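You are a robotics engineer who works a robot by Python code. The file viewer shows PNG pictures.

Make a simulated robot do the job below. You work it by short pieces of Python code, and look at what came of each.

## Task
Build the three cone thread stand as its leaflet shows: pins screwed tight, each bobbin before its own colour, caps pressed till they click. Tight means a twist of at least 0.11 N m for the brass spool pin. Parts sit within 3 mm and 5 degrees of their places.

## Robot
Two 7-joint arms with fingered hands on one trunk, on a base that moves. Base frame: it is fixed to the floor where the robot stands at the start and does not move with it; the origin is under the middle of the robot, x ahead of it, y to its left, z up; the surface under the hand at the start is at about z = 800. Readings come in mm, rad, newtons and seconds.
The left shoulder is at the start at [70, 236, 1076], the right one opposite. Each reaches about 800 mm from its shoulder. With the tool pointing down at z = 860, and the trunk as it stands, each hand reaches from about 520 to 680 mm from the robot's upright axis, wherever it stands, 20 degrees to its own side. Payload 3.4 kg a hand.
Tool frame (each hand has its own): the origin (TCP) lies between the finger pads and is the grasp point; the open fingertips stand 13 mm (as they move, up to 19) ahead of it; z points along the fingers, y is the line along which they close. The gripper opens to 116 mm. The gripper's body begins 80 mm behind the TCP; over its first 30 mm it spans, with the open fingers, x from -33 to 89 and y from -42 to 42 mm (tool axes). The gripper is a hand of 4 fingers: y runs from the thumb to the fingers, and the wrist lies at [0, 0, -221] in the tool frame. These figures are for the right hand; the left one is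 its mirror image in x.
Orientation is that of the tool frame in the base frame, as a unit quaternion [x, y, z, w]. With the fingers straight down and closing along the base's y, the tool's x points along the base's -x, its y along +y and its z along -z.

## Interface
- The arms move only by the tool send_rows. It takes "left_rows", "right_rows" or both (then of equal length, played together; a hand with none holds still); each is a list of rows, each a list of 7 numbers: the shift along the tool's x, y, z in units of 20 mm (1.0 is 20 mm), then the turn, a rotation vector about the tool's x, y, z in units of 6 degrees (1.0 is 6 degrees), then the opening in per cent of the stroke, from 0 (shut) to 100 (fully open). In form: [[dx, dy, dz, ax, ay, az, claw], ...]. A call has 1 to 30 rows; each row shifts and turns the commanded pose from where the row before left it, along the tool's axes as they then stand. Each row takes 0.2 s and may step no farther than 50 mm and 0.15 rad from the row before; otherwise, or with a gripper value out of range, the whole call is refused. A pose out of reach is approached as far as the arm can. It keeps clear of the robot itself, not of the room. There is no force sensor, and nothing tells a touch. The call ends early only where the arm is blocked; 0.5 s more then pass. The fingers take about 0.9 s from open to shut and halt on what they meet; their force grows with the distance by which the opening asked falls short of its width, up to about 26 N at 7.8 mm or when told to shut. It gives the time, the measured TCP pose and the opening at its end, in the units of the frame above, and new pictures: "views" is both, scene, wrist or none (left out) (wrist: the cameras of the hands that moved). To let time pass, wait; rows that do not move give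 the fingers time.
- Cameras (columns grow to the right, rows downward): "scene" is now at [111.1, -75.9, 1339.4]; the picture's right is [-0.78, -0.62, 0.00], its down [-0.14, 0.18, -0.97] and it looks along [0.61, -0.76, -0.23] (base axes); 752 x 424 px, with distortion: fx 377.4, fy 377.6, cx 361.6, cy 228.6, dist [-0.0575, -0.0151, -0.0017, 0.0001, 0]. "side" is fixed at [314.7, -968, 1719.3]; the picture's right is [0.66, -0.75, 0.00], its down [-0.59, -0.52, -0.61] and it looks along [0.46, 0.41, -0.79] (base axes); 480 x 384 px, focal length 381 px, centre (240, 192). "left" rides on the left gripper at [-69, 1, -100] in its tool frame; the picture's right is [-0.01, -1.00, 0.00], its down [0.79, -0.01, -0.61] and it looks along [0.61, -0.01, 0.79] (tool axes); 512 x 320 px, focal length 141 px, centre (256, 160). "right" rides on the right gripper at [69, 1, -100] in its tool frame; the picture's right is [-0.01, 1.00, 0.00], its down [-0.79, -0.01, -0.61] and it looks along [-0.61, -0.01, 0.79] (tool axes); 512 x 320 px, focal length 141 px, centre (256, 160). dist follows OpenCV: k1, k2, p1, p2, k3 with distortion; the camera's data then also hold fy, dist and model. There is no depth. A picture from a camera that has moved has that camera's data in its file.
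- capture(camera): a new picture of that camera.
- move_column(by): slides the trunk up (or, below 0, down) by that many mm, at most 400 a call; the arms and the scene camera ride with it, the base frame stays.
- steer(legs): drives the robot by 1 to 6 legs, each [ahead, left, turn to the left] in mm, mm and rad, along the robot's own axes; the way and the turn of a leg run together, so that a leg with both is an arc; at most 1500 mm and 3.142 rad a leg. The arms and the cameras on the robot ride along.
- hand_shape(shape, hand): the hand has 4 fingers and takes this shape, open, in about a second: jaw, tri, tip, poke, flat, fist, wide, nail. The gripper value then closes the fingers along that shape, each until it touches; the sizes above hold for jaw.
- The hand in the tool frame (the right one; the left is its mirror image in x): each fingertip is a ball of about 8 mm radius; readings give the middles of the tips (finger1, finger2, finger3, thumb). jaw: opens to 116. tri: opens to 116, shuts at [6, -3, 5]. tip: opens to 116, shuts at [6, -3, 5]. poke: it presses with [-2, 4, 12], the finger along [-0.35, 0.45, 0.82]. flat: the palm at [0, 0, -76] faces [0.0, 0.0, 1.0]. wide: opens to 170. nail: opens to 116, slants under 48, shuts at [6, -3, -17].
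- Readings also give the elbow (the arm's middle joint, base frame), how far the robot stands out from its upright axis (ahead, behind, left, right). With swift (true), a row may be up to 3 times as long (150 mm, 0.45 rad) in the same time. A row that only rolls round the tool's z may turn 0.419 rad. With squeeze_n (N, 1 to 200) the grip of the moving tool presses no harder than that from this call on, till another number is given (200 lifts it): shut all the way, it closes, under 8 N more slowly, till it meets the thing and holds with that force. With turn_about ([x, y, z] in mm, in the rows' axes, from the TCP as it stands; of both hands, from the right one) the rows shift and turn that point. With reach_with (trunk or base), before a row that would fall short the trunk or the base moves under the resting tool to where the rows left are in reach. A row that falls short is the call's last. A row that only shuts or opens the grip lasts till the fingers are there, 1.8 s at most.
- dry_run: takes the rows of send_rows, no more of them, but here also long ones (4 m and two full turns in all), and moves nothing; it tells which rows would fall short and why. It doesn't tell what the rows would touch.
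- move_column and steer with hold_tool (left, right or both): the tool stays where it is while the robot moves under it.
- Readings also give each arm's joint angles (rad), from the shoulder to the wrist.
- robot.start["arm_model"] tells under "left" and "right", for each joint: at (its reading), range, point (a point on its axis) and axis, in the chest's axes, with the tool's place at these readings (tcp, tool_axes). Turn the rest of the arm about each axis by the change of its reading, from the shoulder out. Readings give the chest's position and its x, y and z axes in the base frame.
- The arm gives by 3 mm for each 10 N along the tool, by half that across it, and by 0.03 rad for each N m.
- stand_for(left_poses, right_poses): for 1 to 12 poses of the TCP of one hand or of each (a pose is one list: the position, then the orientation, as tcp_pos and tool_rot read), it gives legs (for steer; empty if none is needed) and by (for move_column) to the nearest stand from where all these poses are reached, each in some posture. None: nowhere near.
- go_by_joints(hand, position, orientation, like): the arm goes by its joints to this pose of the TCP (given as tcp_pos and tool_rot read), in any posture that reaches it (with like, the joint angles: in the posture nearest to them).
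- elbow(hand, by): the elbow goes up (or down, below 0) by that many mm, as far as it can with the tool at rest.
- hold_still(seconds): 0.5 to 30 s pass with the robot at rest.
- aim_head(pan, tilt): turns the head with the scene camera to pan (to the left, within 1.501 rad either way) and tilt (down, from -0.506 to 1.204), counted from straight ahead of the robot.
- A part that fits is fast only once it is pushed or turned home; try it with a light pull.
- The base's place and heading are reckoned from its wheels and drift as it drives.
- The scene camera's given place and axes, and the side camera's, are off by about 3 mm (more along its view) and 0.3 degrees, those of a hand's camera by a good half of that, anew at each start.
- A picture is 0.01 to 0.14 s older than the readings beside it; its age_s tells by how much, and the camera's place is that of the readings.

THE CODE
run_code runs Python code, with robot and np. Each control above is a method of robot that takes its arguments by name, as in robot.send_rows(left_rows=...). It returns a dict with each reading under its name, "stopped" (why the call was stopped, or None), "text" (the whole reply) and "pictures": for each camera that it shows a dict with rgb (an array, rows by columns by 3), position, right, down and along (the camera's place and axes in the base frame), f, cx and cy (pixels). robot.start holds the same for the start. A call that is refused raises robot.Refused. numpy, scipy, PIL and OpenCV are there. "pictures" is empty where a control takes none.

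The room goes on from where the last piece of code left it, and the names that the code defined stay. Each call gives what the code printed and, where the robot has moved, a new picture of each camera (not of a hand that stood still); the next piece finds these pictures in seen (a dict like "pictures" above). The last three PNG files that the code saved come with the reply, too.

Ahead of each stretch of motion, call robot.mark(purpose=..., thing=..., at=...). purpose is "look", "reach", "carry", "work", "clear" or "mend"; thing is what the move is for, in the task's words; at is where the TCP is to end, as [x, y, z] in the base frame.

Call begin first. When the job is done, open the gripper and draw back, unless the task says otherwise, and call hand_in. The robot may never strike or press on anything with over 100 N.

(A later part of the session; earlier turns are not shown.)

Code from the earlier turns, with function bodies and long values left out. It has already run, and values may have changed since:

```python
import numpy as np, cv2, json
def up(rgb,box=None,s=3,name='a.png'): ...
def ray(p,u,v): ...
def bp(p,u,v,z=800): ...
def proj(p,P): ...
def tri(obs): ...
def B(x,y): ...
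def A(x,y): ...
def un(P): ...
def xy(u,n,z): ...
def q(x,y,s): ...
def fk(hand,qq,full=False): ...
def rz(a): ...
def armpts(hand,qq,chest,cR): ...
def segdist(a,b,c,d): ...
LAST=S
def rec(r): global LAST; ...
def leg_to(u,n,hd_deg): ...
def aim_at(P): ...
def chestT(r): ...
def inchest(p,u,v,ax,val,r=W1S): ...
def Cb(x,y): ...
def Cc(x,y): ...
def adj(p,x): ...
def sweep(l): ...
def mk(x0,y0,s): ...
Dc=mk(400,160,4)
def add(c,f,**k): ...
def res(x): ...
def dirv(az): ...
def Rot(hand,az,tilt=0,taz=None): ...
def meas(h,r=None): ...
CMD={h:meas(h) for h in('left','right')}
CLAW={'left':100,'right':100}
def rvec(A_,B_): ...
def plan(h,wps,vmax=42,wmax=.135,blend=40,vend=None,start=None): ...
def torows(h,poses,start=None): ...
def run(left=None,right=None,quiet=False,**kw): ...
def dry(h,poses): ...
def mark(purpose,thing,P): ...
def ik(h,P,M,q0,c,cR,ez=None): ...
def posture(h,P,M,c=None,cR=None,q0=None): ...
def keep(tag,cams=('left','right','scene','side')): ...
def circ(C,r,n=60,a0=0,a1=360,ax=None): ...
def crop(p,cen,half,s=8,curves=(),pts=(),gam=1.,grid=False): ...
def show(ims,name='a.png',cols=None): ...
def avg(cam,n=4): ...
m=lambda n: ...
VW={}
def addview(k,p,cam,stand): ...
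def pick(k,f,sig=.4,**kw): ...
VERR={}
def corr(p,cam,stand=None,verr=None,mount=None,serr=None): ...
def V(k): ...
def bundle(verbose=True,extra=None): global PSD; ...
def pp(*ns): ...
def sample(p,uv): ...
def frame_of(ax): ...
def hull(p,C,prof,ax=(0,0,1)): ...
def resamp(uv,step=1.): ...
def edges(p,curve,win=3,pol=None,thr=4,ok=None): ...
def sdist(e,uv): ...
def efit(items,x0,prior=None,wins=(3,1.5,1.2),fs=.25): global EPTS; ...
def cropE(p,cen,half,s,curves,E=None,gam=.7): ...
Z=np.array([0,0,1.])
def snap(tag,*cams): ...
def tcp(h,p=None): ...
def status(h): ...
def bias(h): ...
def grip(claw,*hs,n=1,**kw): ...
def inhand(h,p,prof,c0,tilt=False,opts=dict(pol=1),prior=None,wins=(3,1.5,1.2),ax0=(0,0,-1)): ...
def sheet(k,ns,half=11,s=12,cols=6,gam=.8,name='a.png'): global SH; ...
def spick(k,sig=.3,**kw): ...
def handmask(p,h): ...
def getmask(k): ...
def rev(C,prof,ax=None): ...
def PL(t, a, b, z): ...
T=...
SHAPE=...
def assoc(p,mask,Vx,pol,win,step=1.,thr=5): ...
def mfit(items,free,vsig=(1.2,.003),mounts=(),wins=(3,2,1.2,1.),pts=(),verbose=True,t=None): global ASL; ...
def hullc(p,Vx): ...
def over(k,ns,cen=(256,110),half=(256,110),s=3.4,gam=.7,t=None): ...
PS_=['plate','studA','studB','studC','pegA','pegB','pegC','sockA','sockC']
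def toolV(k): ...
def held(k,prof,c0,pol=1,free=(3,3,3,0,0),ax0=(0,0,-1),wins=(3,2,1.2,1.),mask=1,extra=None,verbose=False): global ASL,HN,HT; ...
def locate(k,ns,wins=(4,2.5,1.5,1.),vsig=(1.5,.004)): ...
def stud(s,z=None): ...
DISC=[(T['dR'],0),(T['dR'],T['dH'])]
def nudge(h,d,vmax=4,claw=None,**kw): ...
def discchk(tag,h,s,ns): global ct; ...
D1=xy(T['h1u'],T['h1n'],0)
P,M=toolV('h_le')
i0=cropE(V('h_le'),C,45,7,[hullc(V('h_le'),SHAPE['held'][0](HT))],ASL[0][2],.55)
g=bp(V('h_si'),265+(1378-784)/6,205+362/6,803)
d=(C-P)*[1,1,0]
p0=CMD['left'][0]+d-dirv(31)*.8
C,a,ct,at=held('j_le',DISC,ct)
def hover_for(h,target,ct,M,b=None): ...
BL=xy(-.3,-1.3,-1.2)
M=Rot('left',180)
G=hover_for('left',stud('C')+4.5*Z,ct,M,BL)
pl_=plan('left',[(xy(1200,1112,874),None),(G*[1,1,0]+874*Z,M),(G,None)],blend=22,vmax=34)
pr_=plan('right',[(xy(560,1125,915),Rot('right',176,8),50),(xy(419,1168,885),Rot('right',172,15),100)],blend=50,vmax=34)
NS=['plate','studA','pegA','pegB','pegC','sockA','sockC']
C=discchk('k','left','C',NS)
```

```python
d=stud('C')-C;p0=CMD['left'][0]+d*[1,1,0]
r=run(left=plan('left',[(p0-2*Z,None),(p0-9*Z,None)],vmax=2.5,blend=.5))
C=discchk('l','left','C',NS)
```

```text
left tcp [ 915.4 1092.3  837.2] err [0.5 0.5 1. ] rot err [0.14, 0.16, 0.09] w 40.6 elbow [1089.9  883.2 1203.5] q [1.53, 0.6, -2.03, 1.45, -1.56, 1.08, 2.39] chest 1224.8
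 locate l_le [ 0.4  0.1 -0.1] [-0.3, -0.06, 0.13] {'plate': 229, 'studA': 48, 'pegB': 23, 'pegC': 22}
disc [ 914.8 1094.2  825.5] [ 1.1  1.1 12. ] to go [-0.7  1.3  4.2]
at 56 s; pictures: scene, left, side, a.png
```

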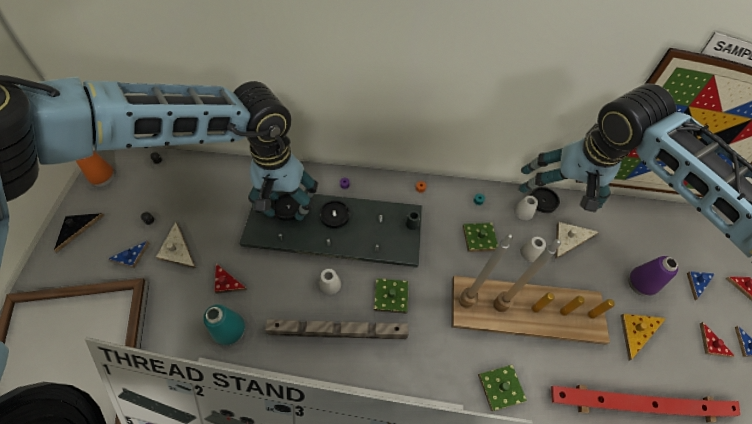

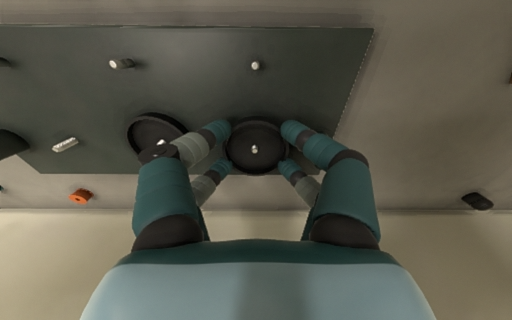

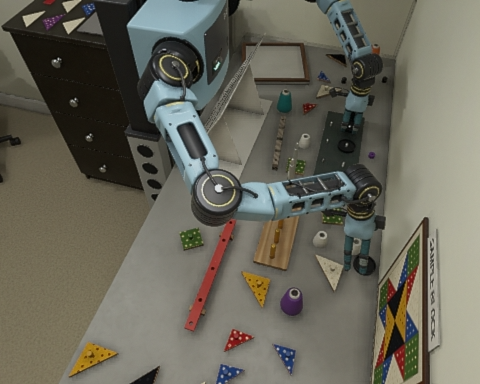

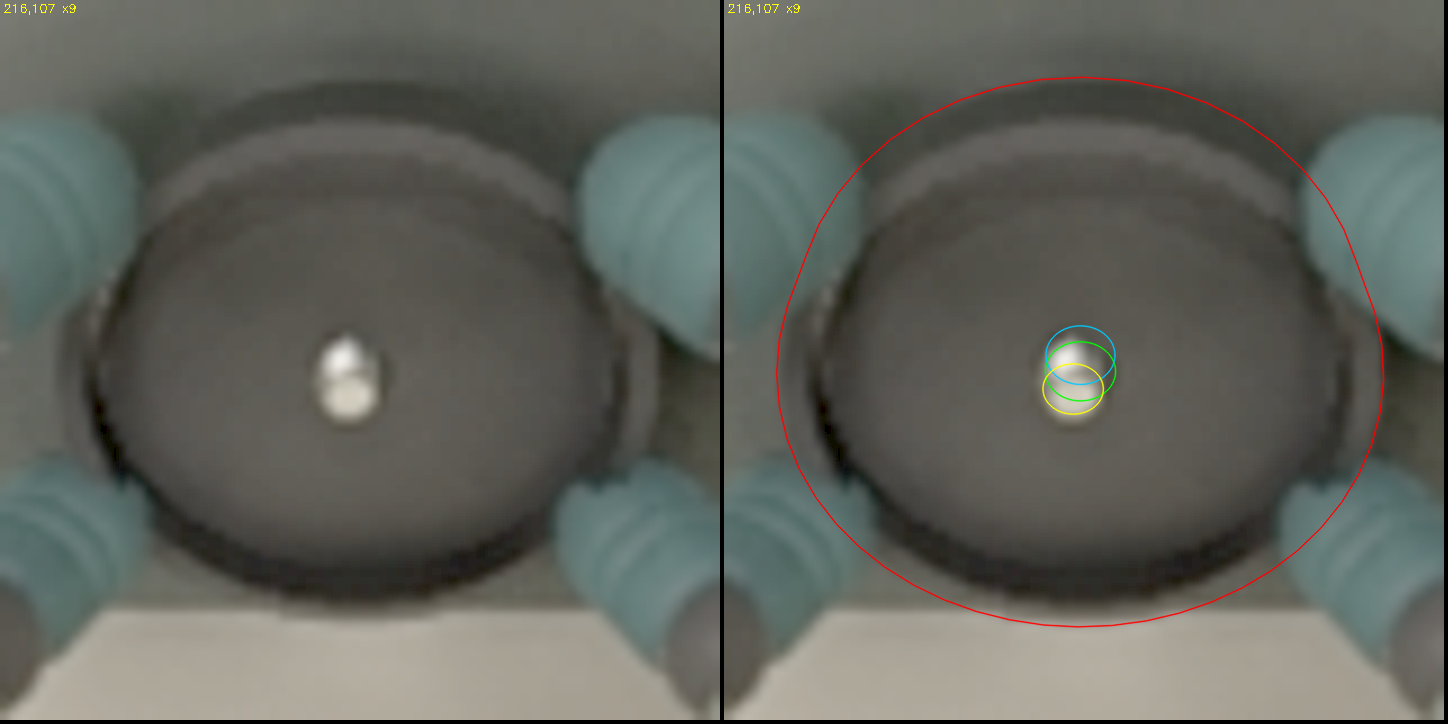

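```python
r=nudge('left',xy(-.4,.7,-(C[2]-T['zt']-T['pH']-.3)),vmax=5)
mark('clear','disc',xy(1040,1000,1110))
r=grip(46,'left')
r=run(left=plan('left',[(CMD['left'][0]+70*Z,None,50),(xy(1040,1010,1110),Rot('left',175),70)],blend=50))
mark('mend','dropped disc',xy(419,1195,812))
r=rec(robot.hand_shape(shape='tip',hand='right'));CLAW['right']=100
print(r['right_fingertips'],r['right_grip_width']);status('right')
snap('m','right','scene')
WC=[(17.5,0),(12,36)]
T.update(w3u=458.4,w3n=1163.,wR=17.5,wr=12.,wH=36.,wh=7.)
SHAPE['w3']=(lambda t:rev(xy(t['w3u'],t['w3n'],t['zt']),[(t['wR'],0),(t['wr'],t['wH'])]),None)
SHAPE['w3h']=(lambda t:rev(xy(t['w3u'],t['w3n'],t['zt']),[(t['wh'],t['wH'])]),1)
mfit({'m_ri':['disc3','w3','w3h'],'h_ri':['plate','pegA','pegB','pegC','studC','disc3','w3','w3h']},dict(h3u=3,h3n=3,w3u=3,w3n=3,wR=3,wr=3,wH=3,wh=2),vsig=(.7,.003))
show([over('m_ri',['disc3','w3','w3h'],cen=(270,115),half=(110,80),s=6)])
```

```text
left tcp [ 915.  1094.1  828.2] err [0.5 1.6 3.5] rot err [0.22, 0.18, -0.02] w 40.8 elbow [1087.3  885.2 1194.8] q [1.5, 0.58, -2.03, 1.41, -1.56, 1.06, 2.38] chest 1225.4
left tcp [ 914.  1095.4  826.8] err [-0.6  2.9  2.1] rot err [0.09, 0.2, 0.02] w 46.7 elbow [1087.7  887.1 1193.3] q [1.5, 0.58, -2.03, 1.41, -1.56, 1.06, 2.38] chest 1225.7
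left tcp [1042.9 1010.7 1111. ] err [2.9 0.7 1. ] rot err [-0.32, 0.32, -0.01] w 79.4 elbow [1199.   752.4 1279.9] q [2.08, 1.21, -1.82, 1.89, -1.33, 1.72, 2.12] chest 1225.6
[[18.7, 66.1, 5.4], [-19.1, 66.2, 4.9], [-19.4, -66.2, 4.8], [17.0, -66.5, 5.7]] 115.9
right tcp [ 418.7 1167.5  885.5] err [-0.3 -0.5  0.5] rot err [-0.06, 0.24, -0.19] w 115.9 elbow [ 284.5  842.1 1135.7] q [1.02, 0.91, -1.19, 1.5, 1.07, -1.29, -0.82] chest 1225.6
med 0.154 n 759 h3u=417.88±0.50 h3n=1195.23±0.33 w3u=459.92±0.46 w3n=1162.69±0.30 wR=19.26±0.11 wr=13.34±0.11 wH=37.13±0.17 wh=7.39±0.08
  verr m_ri [ 1.3 -0.   0.8] [0.09, -0.19, 0.18]
  verr h_ri [ 0.8 -0.2  0.2] [-0.14, 0.02, 0.09]
at 63 s; pictures: scene, left, side, a.png
```

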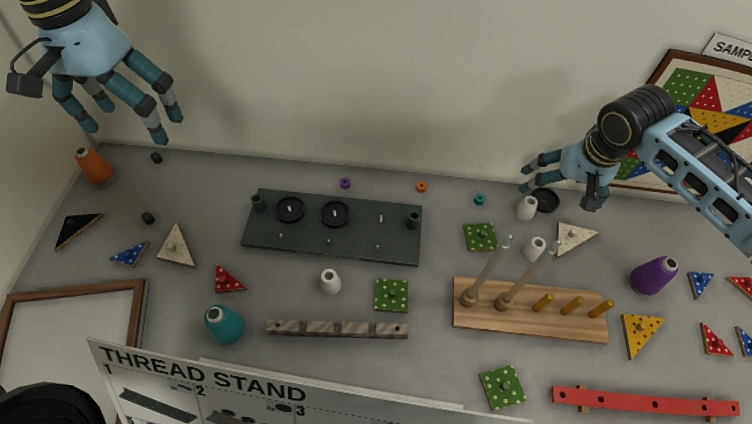

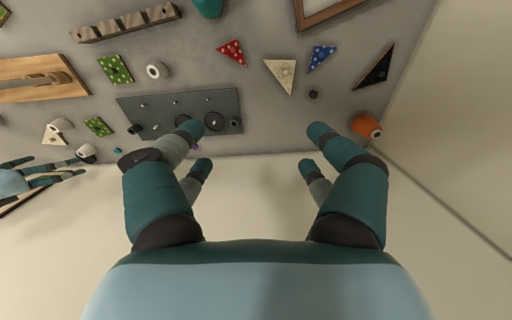

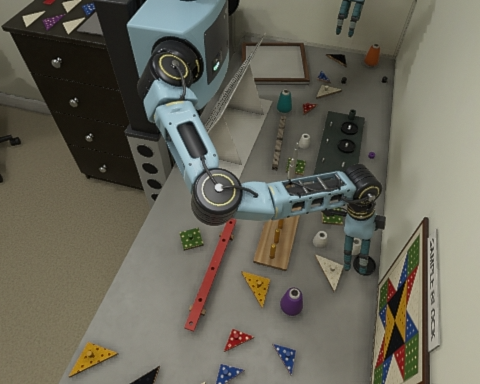

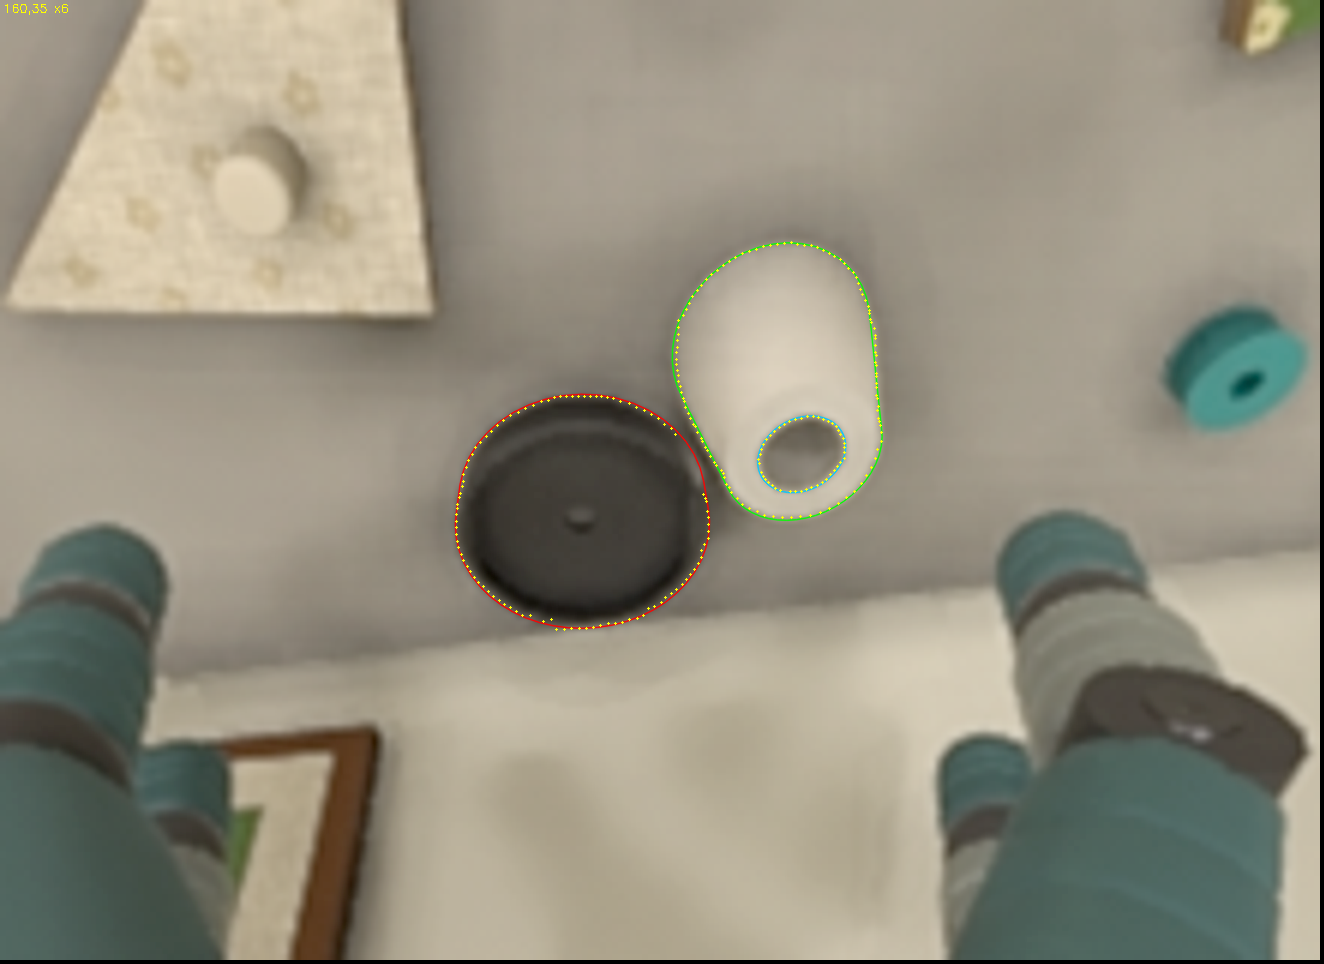

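```python
r=run(right=plan('right',[(xy(418,1178,865),Rot('right',176,15),56)],vmax=10))
print(r['right_fingertips'])
```

```text
right tcp [ 418.3 1178.2  865.4] err [0.3 0.2 0.4] rot err [-0.19, 0.01, 0.03] w 64.5 elbow [ 291.7  849.2 1128.8] q [1.0, 0.87, -1.2, 1.41, 1.07, -1.23, -0.93] chest 1225.6
[[18.1, 40.4, 5.8], [-18.4, 40.1, 5.4], [-18.1, -40.0, 5.2], [18.9, -40.3, 4.5]]
at 65 s; pictures: scene, right, side
```

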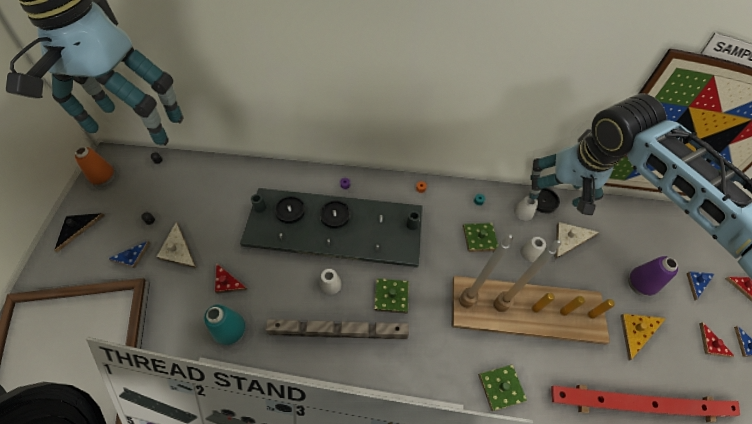

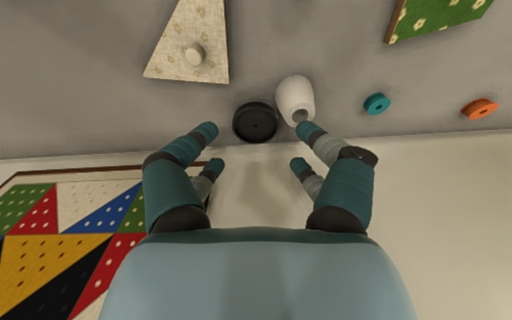

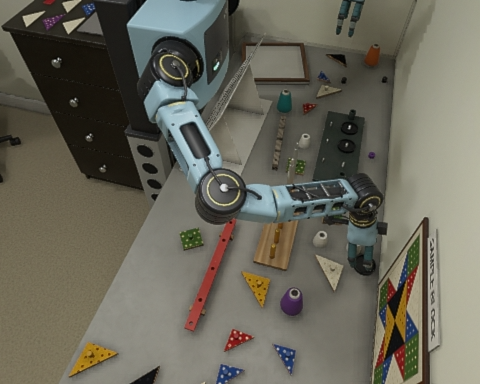

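```python
snap('n','right','side')
pm=V('m_ri')
print('tri',[un(bp(pm,160+x_/6,35+y_/6,z_)) for x_,y_,z_ in[(435,314,809),(8,302,809),(255,190,825)]],'apex',un(bp(V('W2'),*Dc(623,388),809)),un(bp(V('W2'),*Dc(630,249),809)),un(bp(V('W2'),*Dc(792,289),809)))
X,e=tri([(pm,160+377/6,35+730/6),(V('h_ri'),5+(1895-1568)/6,85+688/6),(V('W2'),*Dc(700,84))]);print('frame',un(X),e)
print('wall',[un(bp(pm,160+x_/6,35+y_/6,T['zt'])) for x_,y_ in[(200,672),(800,608),(1300,553)]])
VERR['n_si']=VERR['h_si'].copy();P,M=tcp('right');c,cR=chestT(LAST);_,_,pts_,axs_=fk('right',LAST['right_joint angles'],True);Wp=P+M@[0,0,-221];a6=cR@axs_[5];_,e=frame_of(a6)
show([crop(V('n_si'),(350,220),(50,65),9,curves=[circ(Wp+a6*s,35,ax=e) for s in(-40,40)])])
```

```text
tri [array([ 397.7, 1143.3,  809. ]), array([ 322.1, 1130.2,  809. ]), array([ 379.9, 1115.1,  825. ])] apex [ 410.9 1063.4  809. ] [ 397.5 1141.   809. ] [ 320.1 1128.3  809. ]
frame [ 359.6 1232.3  831.2] [0.5, 1.6, 1.4]
wall [array([ 303. , 1233.8,  801.3]), array([ 470.5, 1234. ,  801.3]), array([ 591.9, 1233.6,  801.3])]
at 65 s; pictures: a.png
```

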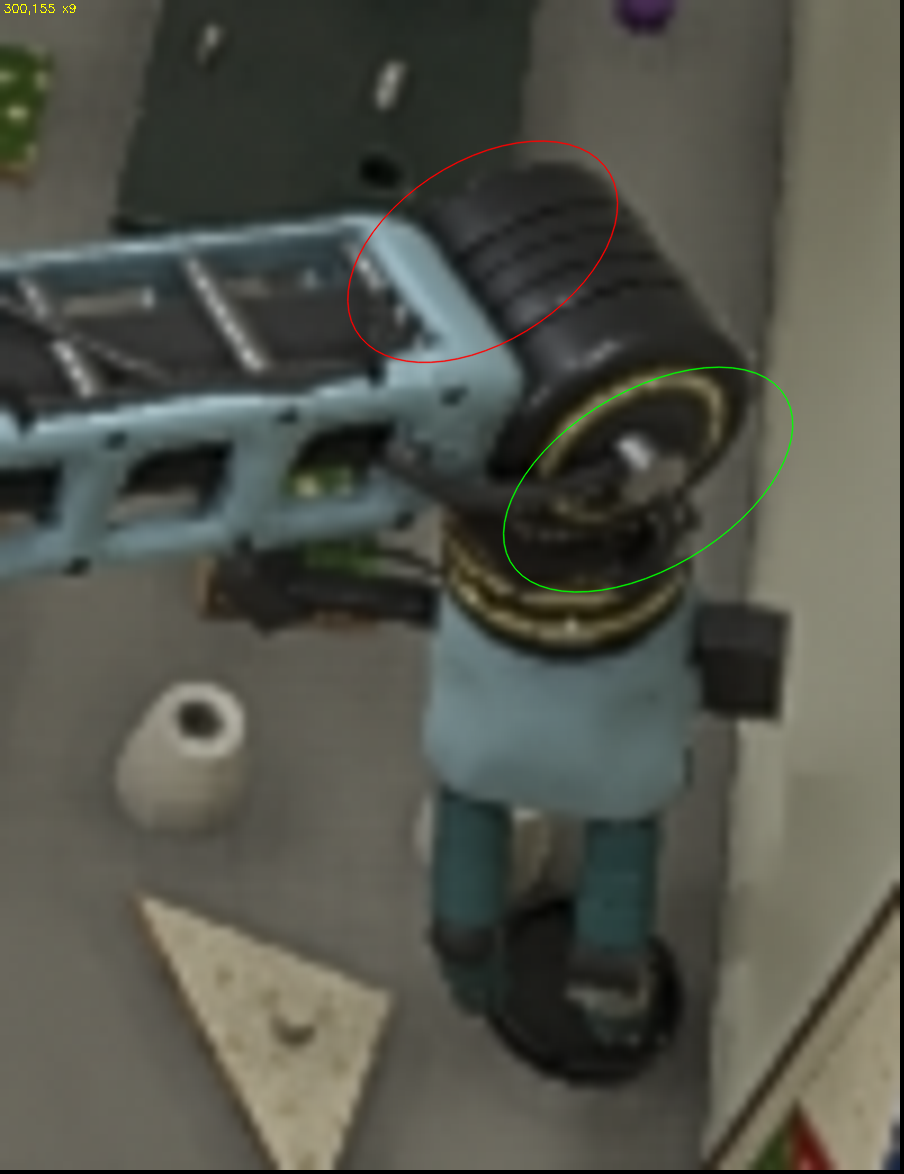

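```python
M=Rot('right',165,28);ft=np.array([18.5,40.3,5.5]);BR=xy(-1.1,0,-.7)
F0=xy(409,1186,813.8);F1=xy(356.5,1163,813.8);o=-M@ft+BR
print([un(F0-M@ft+M@np.array(t)) for t in [(-18.5,40,5),(-18.5,-40,5),(18.5,-40,5),(89,0,-90),(-54,0,-125)]])
mark('mend','dropped disc',F1+o)
ps=plan('right',[(F0+o+32*Z,M),(F0+o,None)],vmax=16,wmax=.09,blend=8)
print(dry('right',ps).split('\n')[0])
r=run(right=ps)
snap('o','right')
P,Mx=tcp('right');print('finger',un(P+Mx@np.array(LAST['right_fingertips'][0])))
show([crop(V('o_ri'),(290,140),(90,60),7,gam=.6)])
```

```text
[array([ 400.3, 1217.3,  831.6]), array([ 323. , 1196.5,  831.6]), array([ 331.5, 1165. ,  814.2]), array([ 397.8, 1072.1,  865. ]), array([ 369.4, 1178.2,  963.1])]
every row is in reach
right tcp [ 365.8 1189.3  825.9] err [ 0.4  0.5 -0.8] rot err [0.03, -0.02, 0.1] w 64.5 elbow [ 279.4  819.9 1115.7] q [0.86, 0.95, -1.2, 1.44, 0.79, -0.97, -0.62] chest 1225.7
finger [ 408.3 1187.1  812.3]
at 67 s; pictures: scene, right, side, a.png
```

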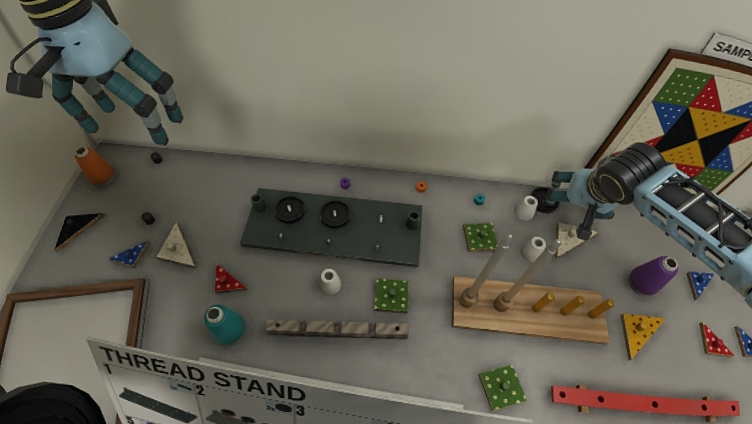

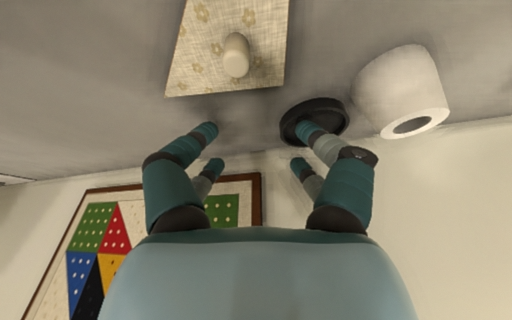

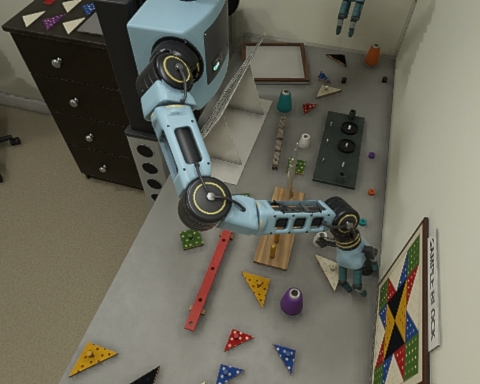

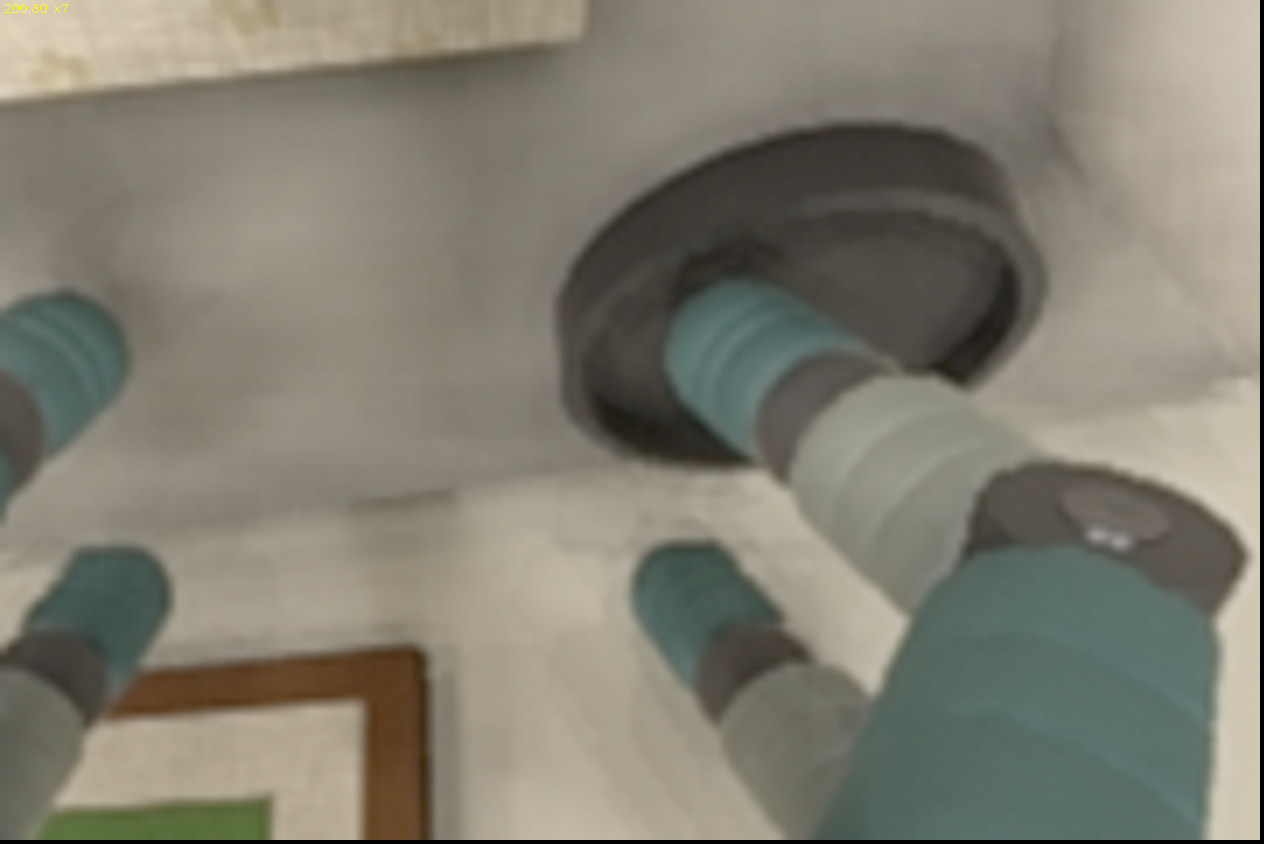

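```python
r=run(right=plan('right',[(F1+o+.3*Z,None)],vmax=10))
r=run(right=plan('right',[(F1+o+22*Z+xy(3,2,0),None),(xy(371,1168,864),Rot('right',172,1.5))],vmax=20,wmax=.11,blend=10))
r=rec(robot.hand_shape(shape='jaw',hand='right'));CLAW['right']=100
snap('p','right');T['h3u'],T['h3n']=372,1171
mfit({'p_ri':['disc3','w3','w3h']},dict(h3u=6,h3n=6),vsig=(.7,.003),wins=(7,4,2,1.2))
show([over('p_ri',['disc3','w3','w3h'],cen=(270,115),half=(110,80),s=6)])
print('tri',[un(bp(V('p_ri'),*proj(V('p_ri'),xy(*t)),809)) for t in[(397.7,1143.3,809)]],proj(V('p_ri'),xy(397.7,1143.3,809)))
```

```text
right tcp [ 312.8 1167.2  827.8] err [-0.1  1.3  0.9] rot err [0.13, -0.12, 0.16] w 64.5 elbow [ 249.7  794.5 1130.8] q [0.81, 1.09, -1.18, 1.48, 0.87, -0.89, -0.7] chest 1225.6
right tcp [ 371.5 1169.8  866.5] err [0.5 1.8 2.5] rot err [0.14, -0.17, -0.03] w 64.6 elbow [ 310.4  867.2 1132.4] q [1.07, 0.78, -1.16, 1.1, 1.22, -1.42, -1.13] chest 1225.6
med 0.122 n 232 h3u=374.85±0.21 h3n=1172.80±0.29
  verr p_ri [ 1.8 -0.7  1.3] [0.16, -0.26, 0.17]
tri [array([ 397.7, 1143.3,  809. ])] [275.5  98.1]
at 73 s; pictures: scene, right, side, a.png
```

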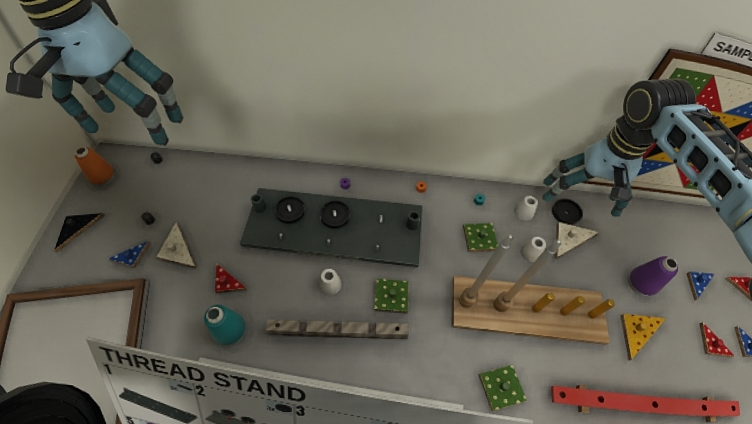

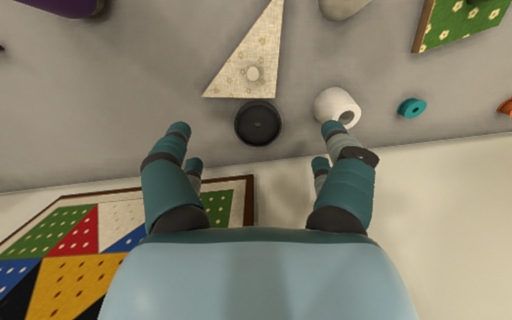

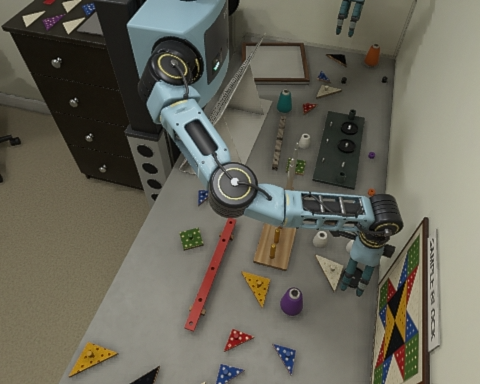

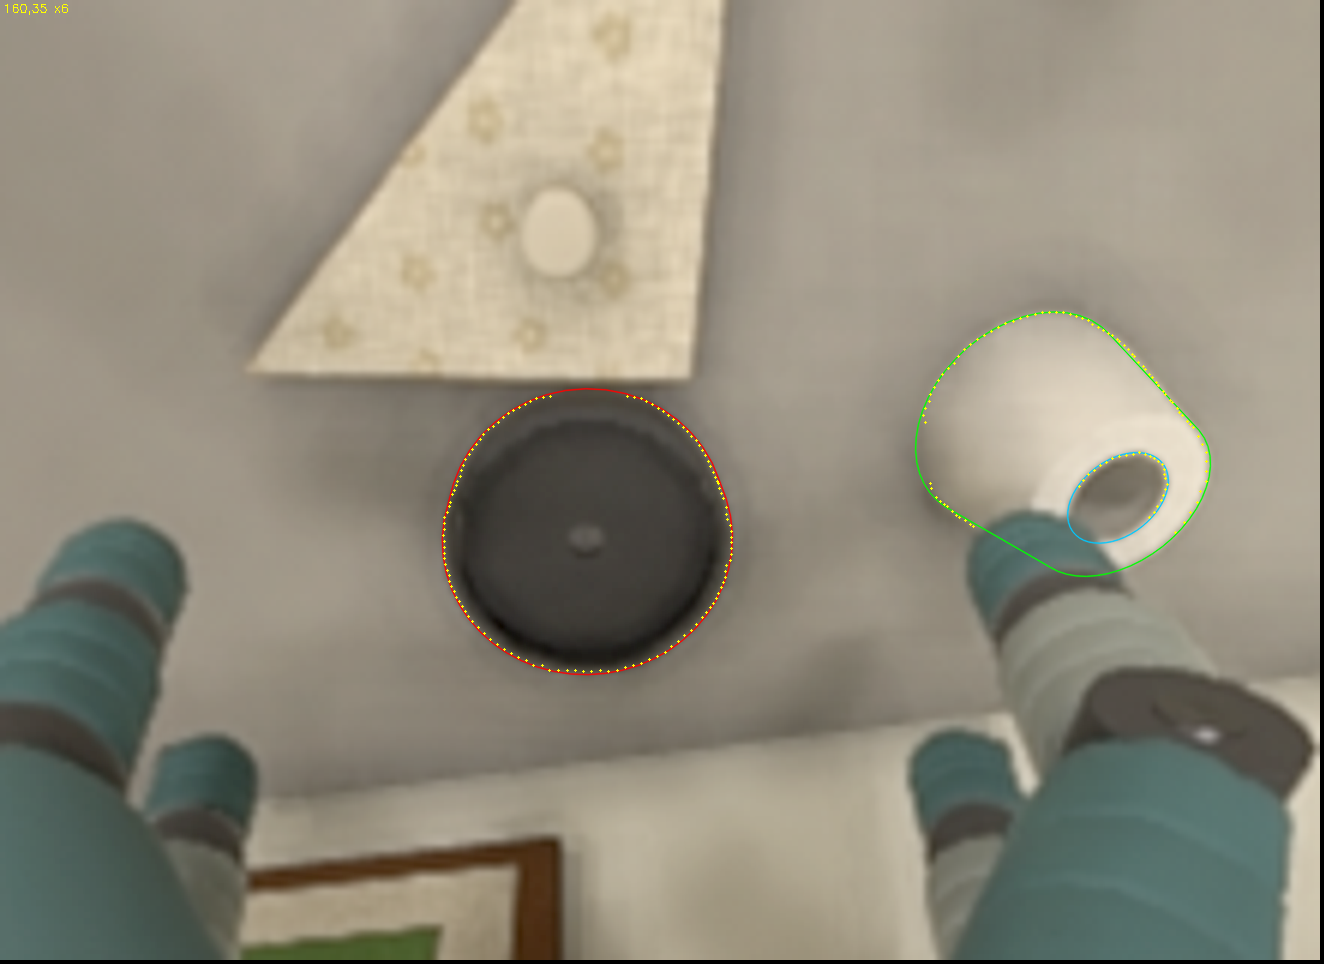

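```python
P,M=toolV('p_ri');C=xy(T['h3u'],T['h3n'],T['zt'])
G=CMD['right'][0]+(C-M@[0,.6,11.2]-P)+1.2*Z;print(un(G))
mark('mend','dropped disc',G)
r=run(right=plan('right',[(G+42*Z,None,64),(G+18*Z,None,54),(G,None,52)],vmax=9,blend=4))
snap('q','right');C,a,ct,at=held('q_ri',DISC,[0,.6,12],ax0=M.T@Z);print(ct,LAST['right_fingertips'])
if ct[2]<13.2 and np.hypot(*ct[:2])<3:
    r=grip(0,'right',squeeze_n=10)
    r=nudge('right',xy(0,-2,20),vmax=10)
    snap('r','right');C,a,ct,at=held('r_ri',DISC,ct,ax0=M.T@Z);print(ct,LAST['right_fingertips'])
    show([cropE(V('r_ri'),C,50,7,[hullc(V('r_ri'),SHAPE['held'][0](HT))],ASL[0][2],.55)],cols=1)
```

```text
[ 372.1 1170.1  811.9]
right tcp [ 371.3 1171.7  815.2] err [-0.8  1.6  3.4] rot err [-0.15, -0.16, -0.12] w 59.9 elbow [ 329.   872.1 1114.8] q [1.01, 0.69, -1.16, 0.93, 1.2, -1.32, -1.2] chest 1225.7
[ 0.2  1.2 13.6] [[18.8, 38.2, 5.0], [-18.5, 38.1, 5.4], [-18.9, -37.8, 4.7], [19.4, -37.7, 5.0]]
at 75 s; pictures: scene, right, side
```

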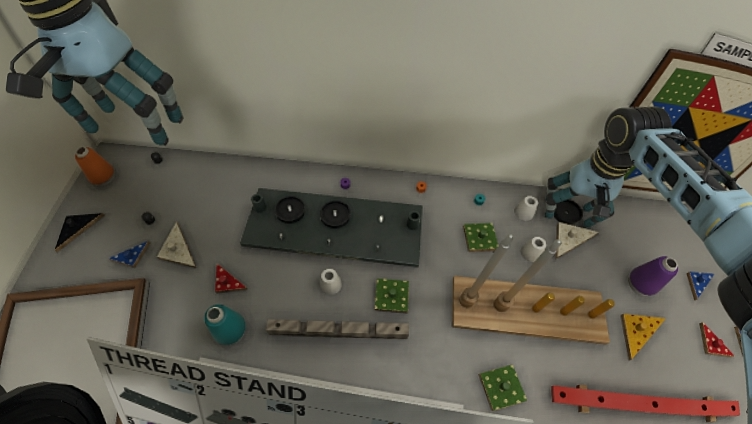

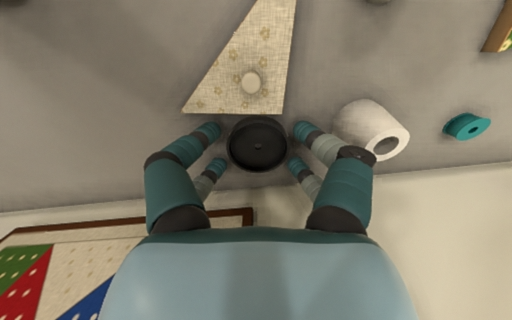

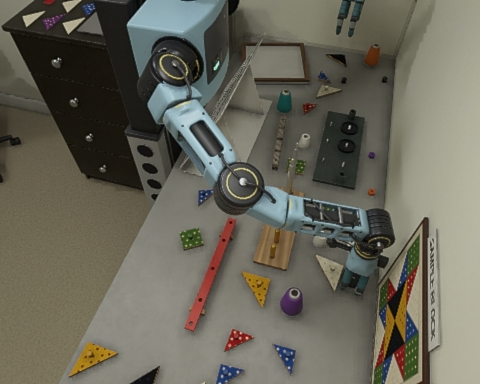

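```python
r=run(right=plan('right',[(CMD['right'][0]+xy(0,-1.5,0),Rot('right',172,0),41)],vmax=2,wmax=.02))
r=grip(0,'right',squeeze_n=10)
r=nudge('right',xy(0,-2,22),vmax=10)
snap('r','right');C,a,ct,at=held('r_ri',DISC,ct);print(ct,LAST['right_fingertips'])
show([cropE(V('r_ri'),C,50,7,[hullc(V('r_ri'),SHAPE['held'][0](HT))],ASL[0][2],.55)],cols=1)
```

```text
right tcp [ 373.4 1169.8  814.2] err [1.3 1.2 2.4] rot err [-0.03, -0.04, -0.18] w 45.1 elbow [ 334.8  874.6 1115.2] q [1.02, 0.67, -1.16, 0.9, 1.21, -1.34, -1.22] chest 1225.7
right tcp [ 373.5 1169.7  814. ] err [1.4 1.1 2.1] rot err [-0.05, 0.06, -0.13] w 42.3 elbow [ 334.6  873.4 1113.9] q [1.02, 0.67, -1.16, 0.9, 1.21, -1.34, -1.22] chest 1225.7
right tcp [ 372.5 1168.9  833.2] err [ 0.4  2.2 -0.7] rot err [0.12, 0.03, -0.13] w 42.0 elbow [ 326.7  870.4 1125.8] q [1.06, 0.72, -1.21, 0.98, 1.25, -1.37, -1.18] chest 1225.7
[-3.2  0.3 18.6] [[18.0, 29.3, 5.0], [-19.1, 26.9, 4.4], [-18.9, -27.6, 3.4], [19.5, -28.4, 3.8]]
at 78 s; pictures: scene, right, side, a.png
```

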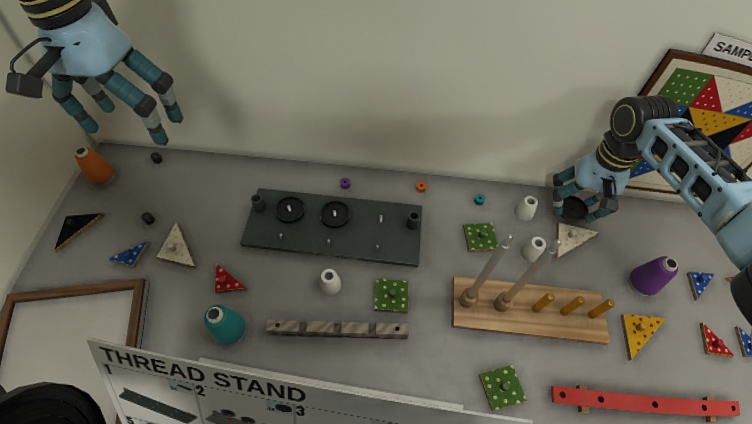

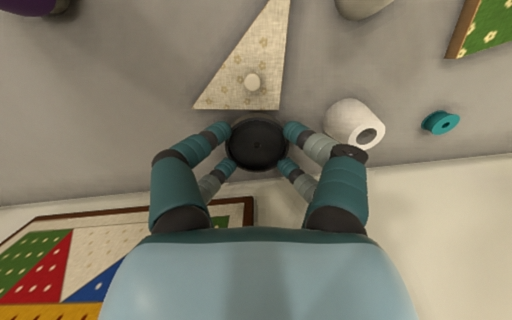

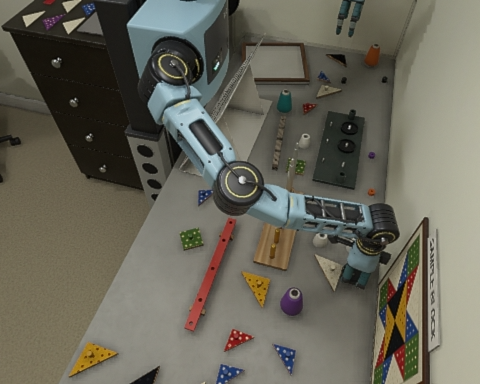

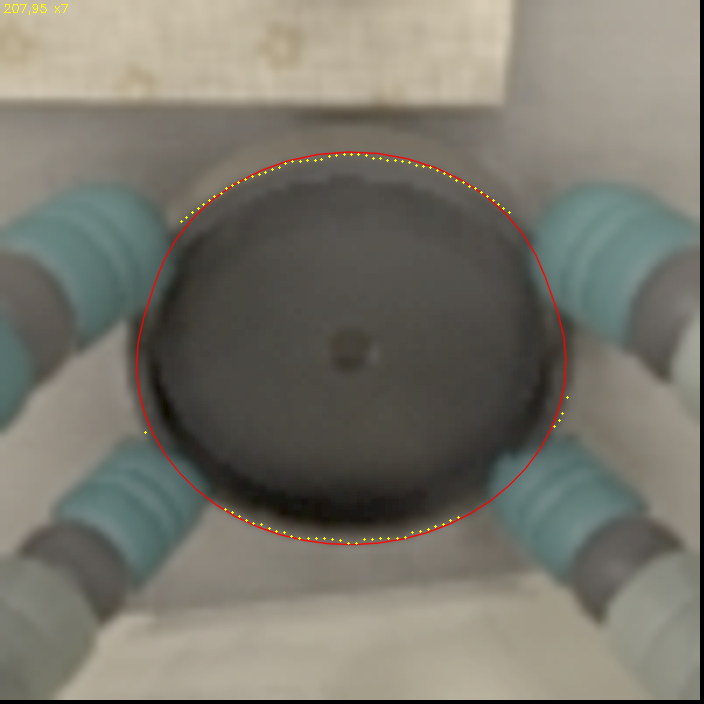

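```python
RIM=[(T['dR'],T['dH'])]
C,a,ct,at=held('r_ri',RIM,[0.2,1,12.8],wins=(1.5,1.2,1));print(ct)
C2,a,ct2,at=held('d_ri',RIM,[0.2,1,15.4],wins=(1.5,1.2,1));print('old',ct2)
C,a,ct,at=held('r_ri',DISC,ct,wins=(1.2,1,1));print(ct)
show([cropE(V('r_ri'),C,42,8,[hullc(V('r_ri'),SHAPE['held'][0](HT)),circ(C+T['dH']*Z,T['dR']),circ(C+3*Z,3.5)],ASL[0][2],.55),crop(V('d_ri'),proj(V('r_ri'),C),42,8,gam=.55)])
```

```text
[-0.8  0.2 14. ]
old [ 0.4  0.5 15.1]
[-1.4  0.  13.6]
at 78 s; pictures: a.png
```

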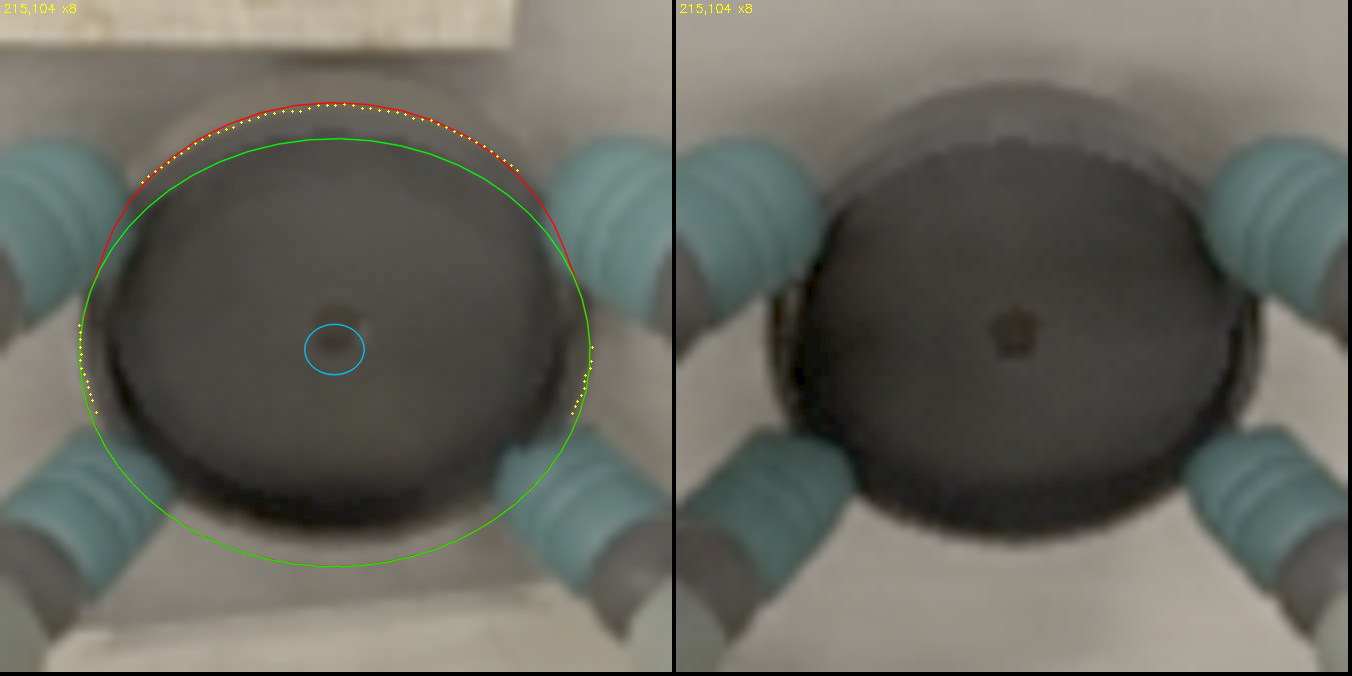

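```python
C,a,ct,at=held('r_ri',DISC,[1.8,.5,13.3],wins=(1.5,1.2,1));print(ct)
show([cropE(V('r_ri'),C,42,8,[hullc(V('r_ri'),SHAPE['held'][0](HT)),circ(C+T['dH']*Z,T['dR']),circ(C+3*Z,3.5)],ASL[0][2],.55)])
```

```text
[ 2.1  0.2 13.2]
at 78 s; pictures: a.png
```

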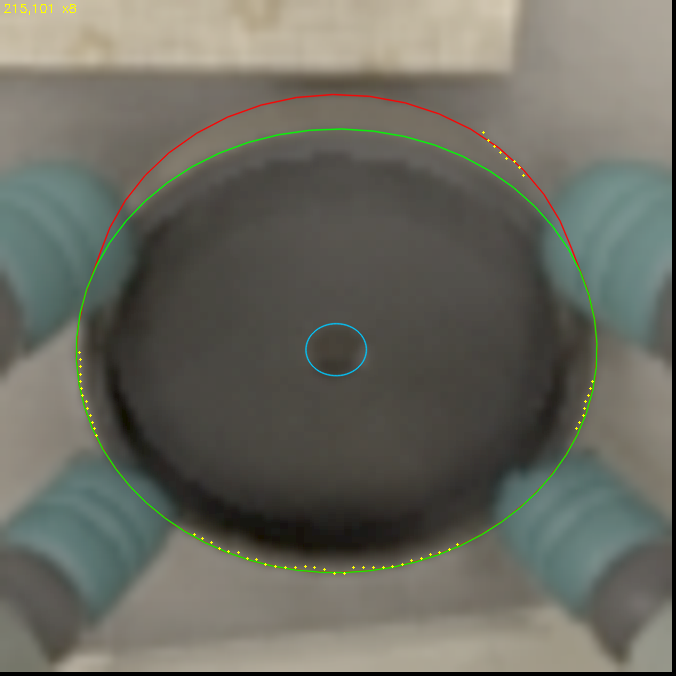

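```python
mark('carry','disc onto the right stud',stud('A')+13*Z)
r=rec(robot.elbow(hand='right',by=65));status('right')
ps=plan('right',[(xy(385,1150,862),None),(xy(520,1122,862),Rot('right',176)),(xy(640,1106,868),Rot('right',180))],vmax=26,blend=25)
r=run(right=ps)
snap('s','right');NS=['plate','studA','studC','pegA','pegB','pegC','sockA','sockC']
locate('s_ri',NS);i1=over('s_ri',NS)
C,a,ct,at=held('s_ri',DISC,ct,wins=(1.5,1.2,1));print(ct)
show([i1,cropE(V('s_ri'),C,42,8,[hullc(V('s_ri'),SHAPE['held'][0](HT)),circ(C+T['dH']*Z,T['dR']),circ(C+3*Z,3.5)],ASL[0][2],.55)],cols=1)
```

```text
right tcp [ 372.8 1168.4  833.3] err [ 0.7  1.8 -0.6] rot err [0.12, 0.02, -0.12] w 42.1 elbow [ 323.4  895.1 1188.5] q [1.46, 0.72, -2.0, 0.99, 1.78, -1.1, -1.16] chest 1224.2
right tcp [ 643.2 1106.2  869.2] err [3.2 0.2 1.2] rot err [-0.27, -0.13, -0.1] w 42.4 elbow [ 415.   935.1 1213. ] q [1.58, 0.36, -2.0, 1.37, 1.67, -1.15, -0.54] chest 1222.4
 locate s_ri [-2.1 -0.5  0.2] [0.03, -0.08, -0.01] {'plate': 177, 'studA': 36, 'studC': 19, 'pegA': 18, 'pegB': 13}
[ 2.1  0.1 13. ]
at 83 s; pictures: scene, right, side, a.png
```

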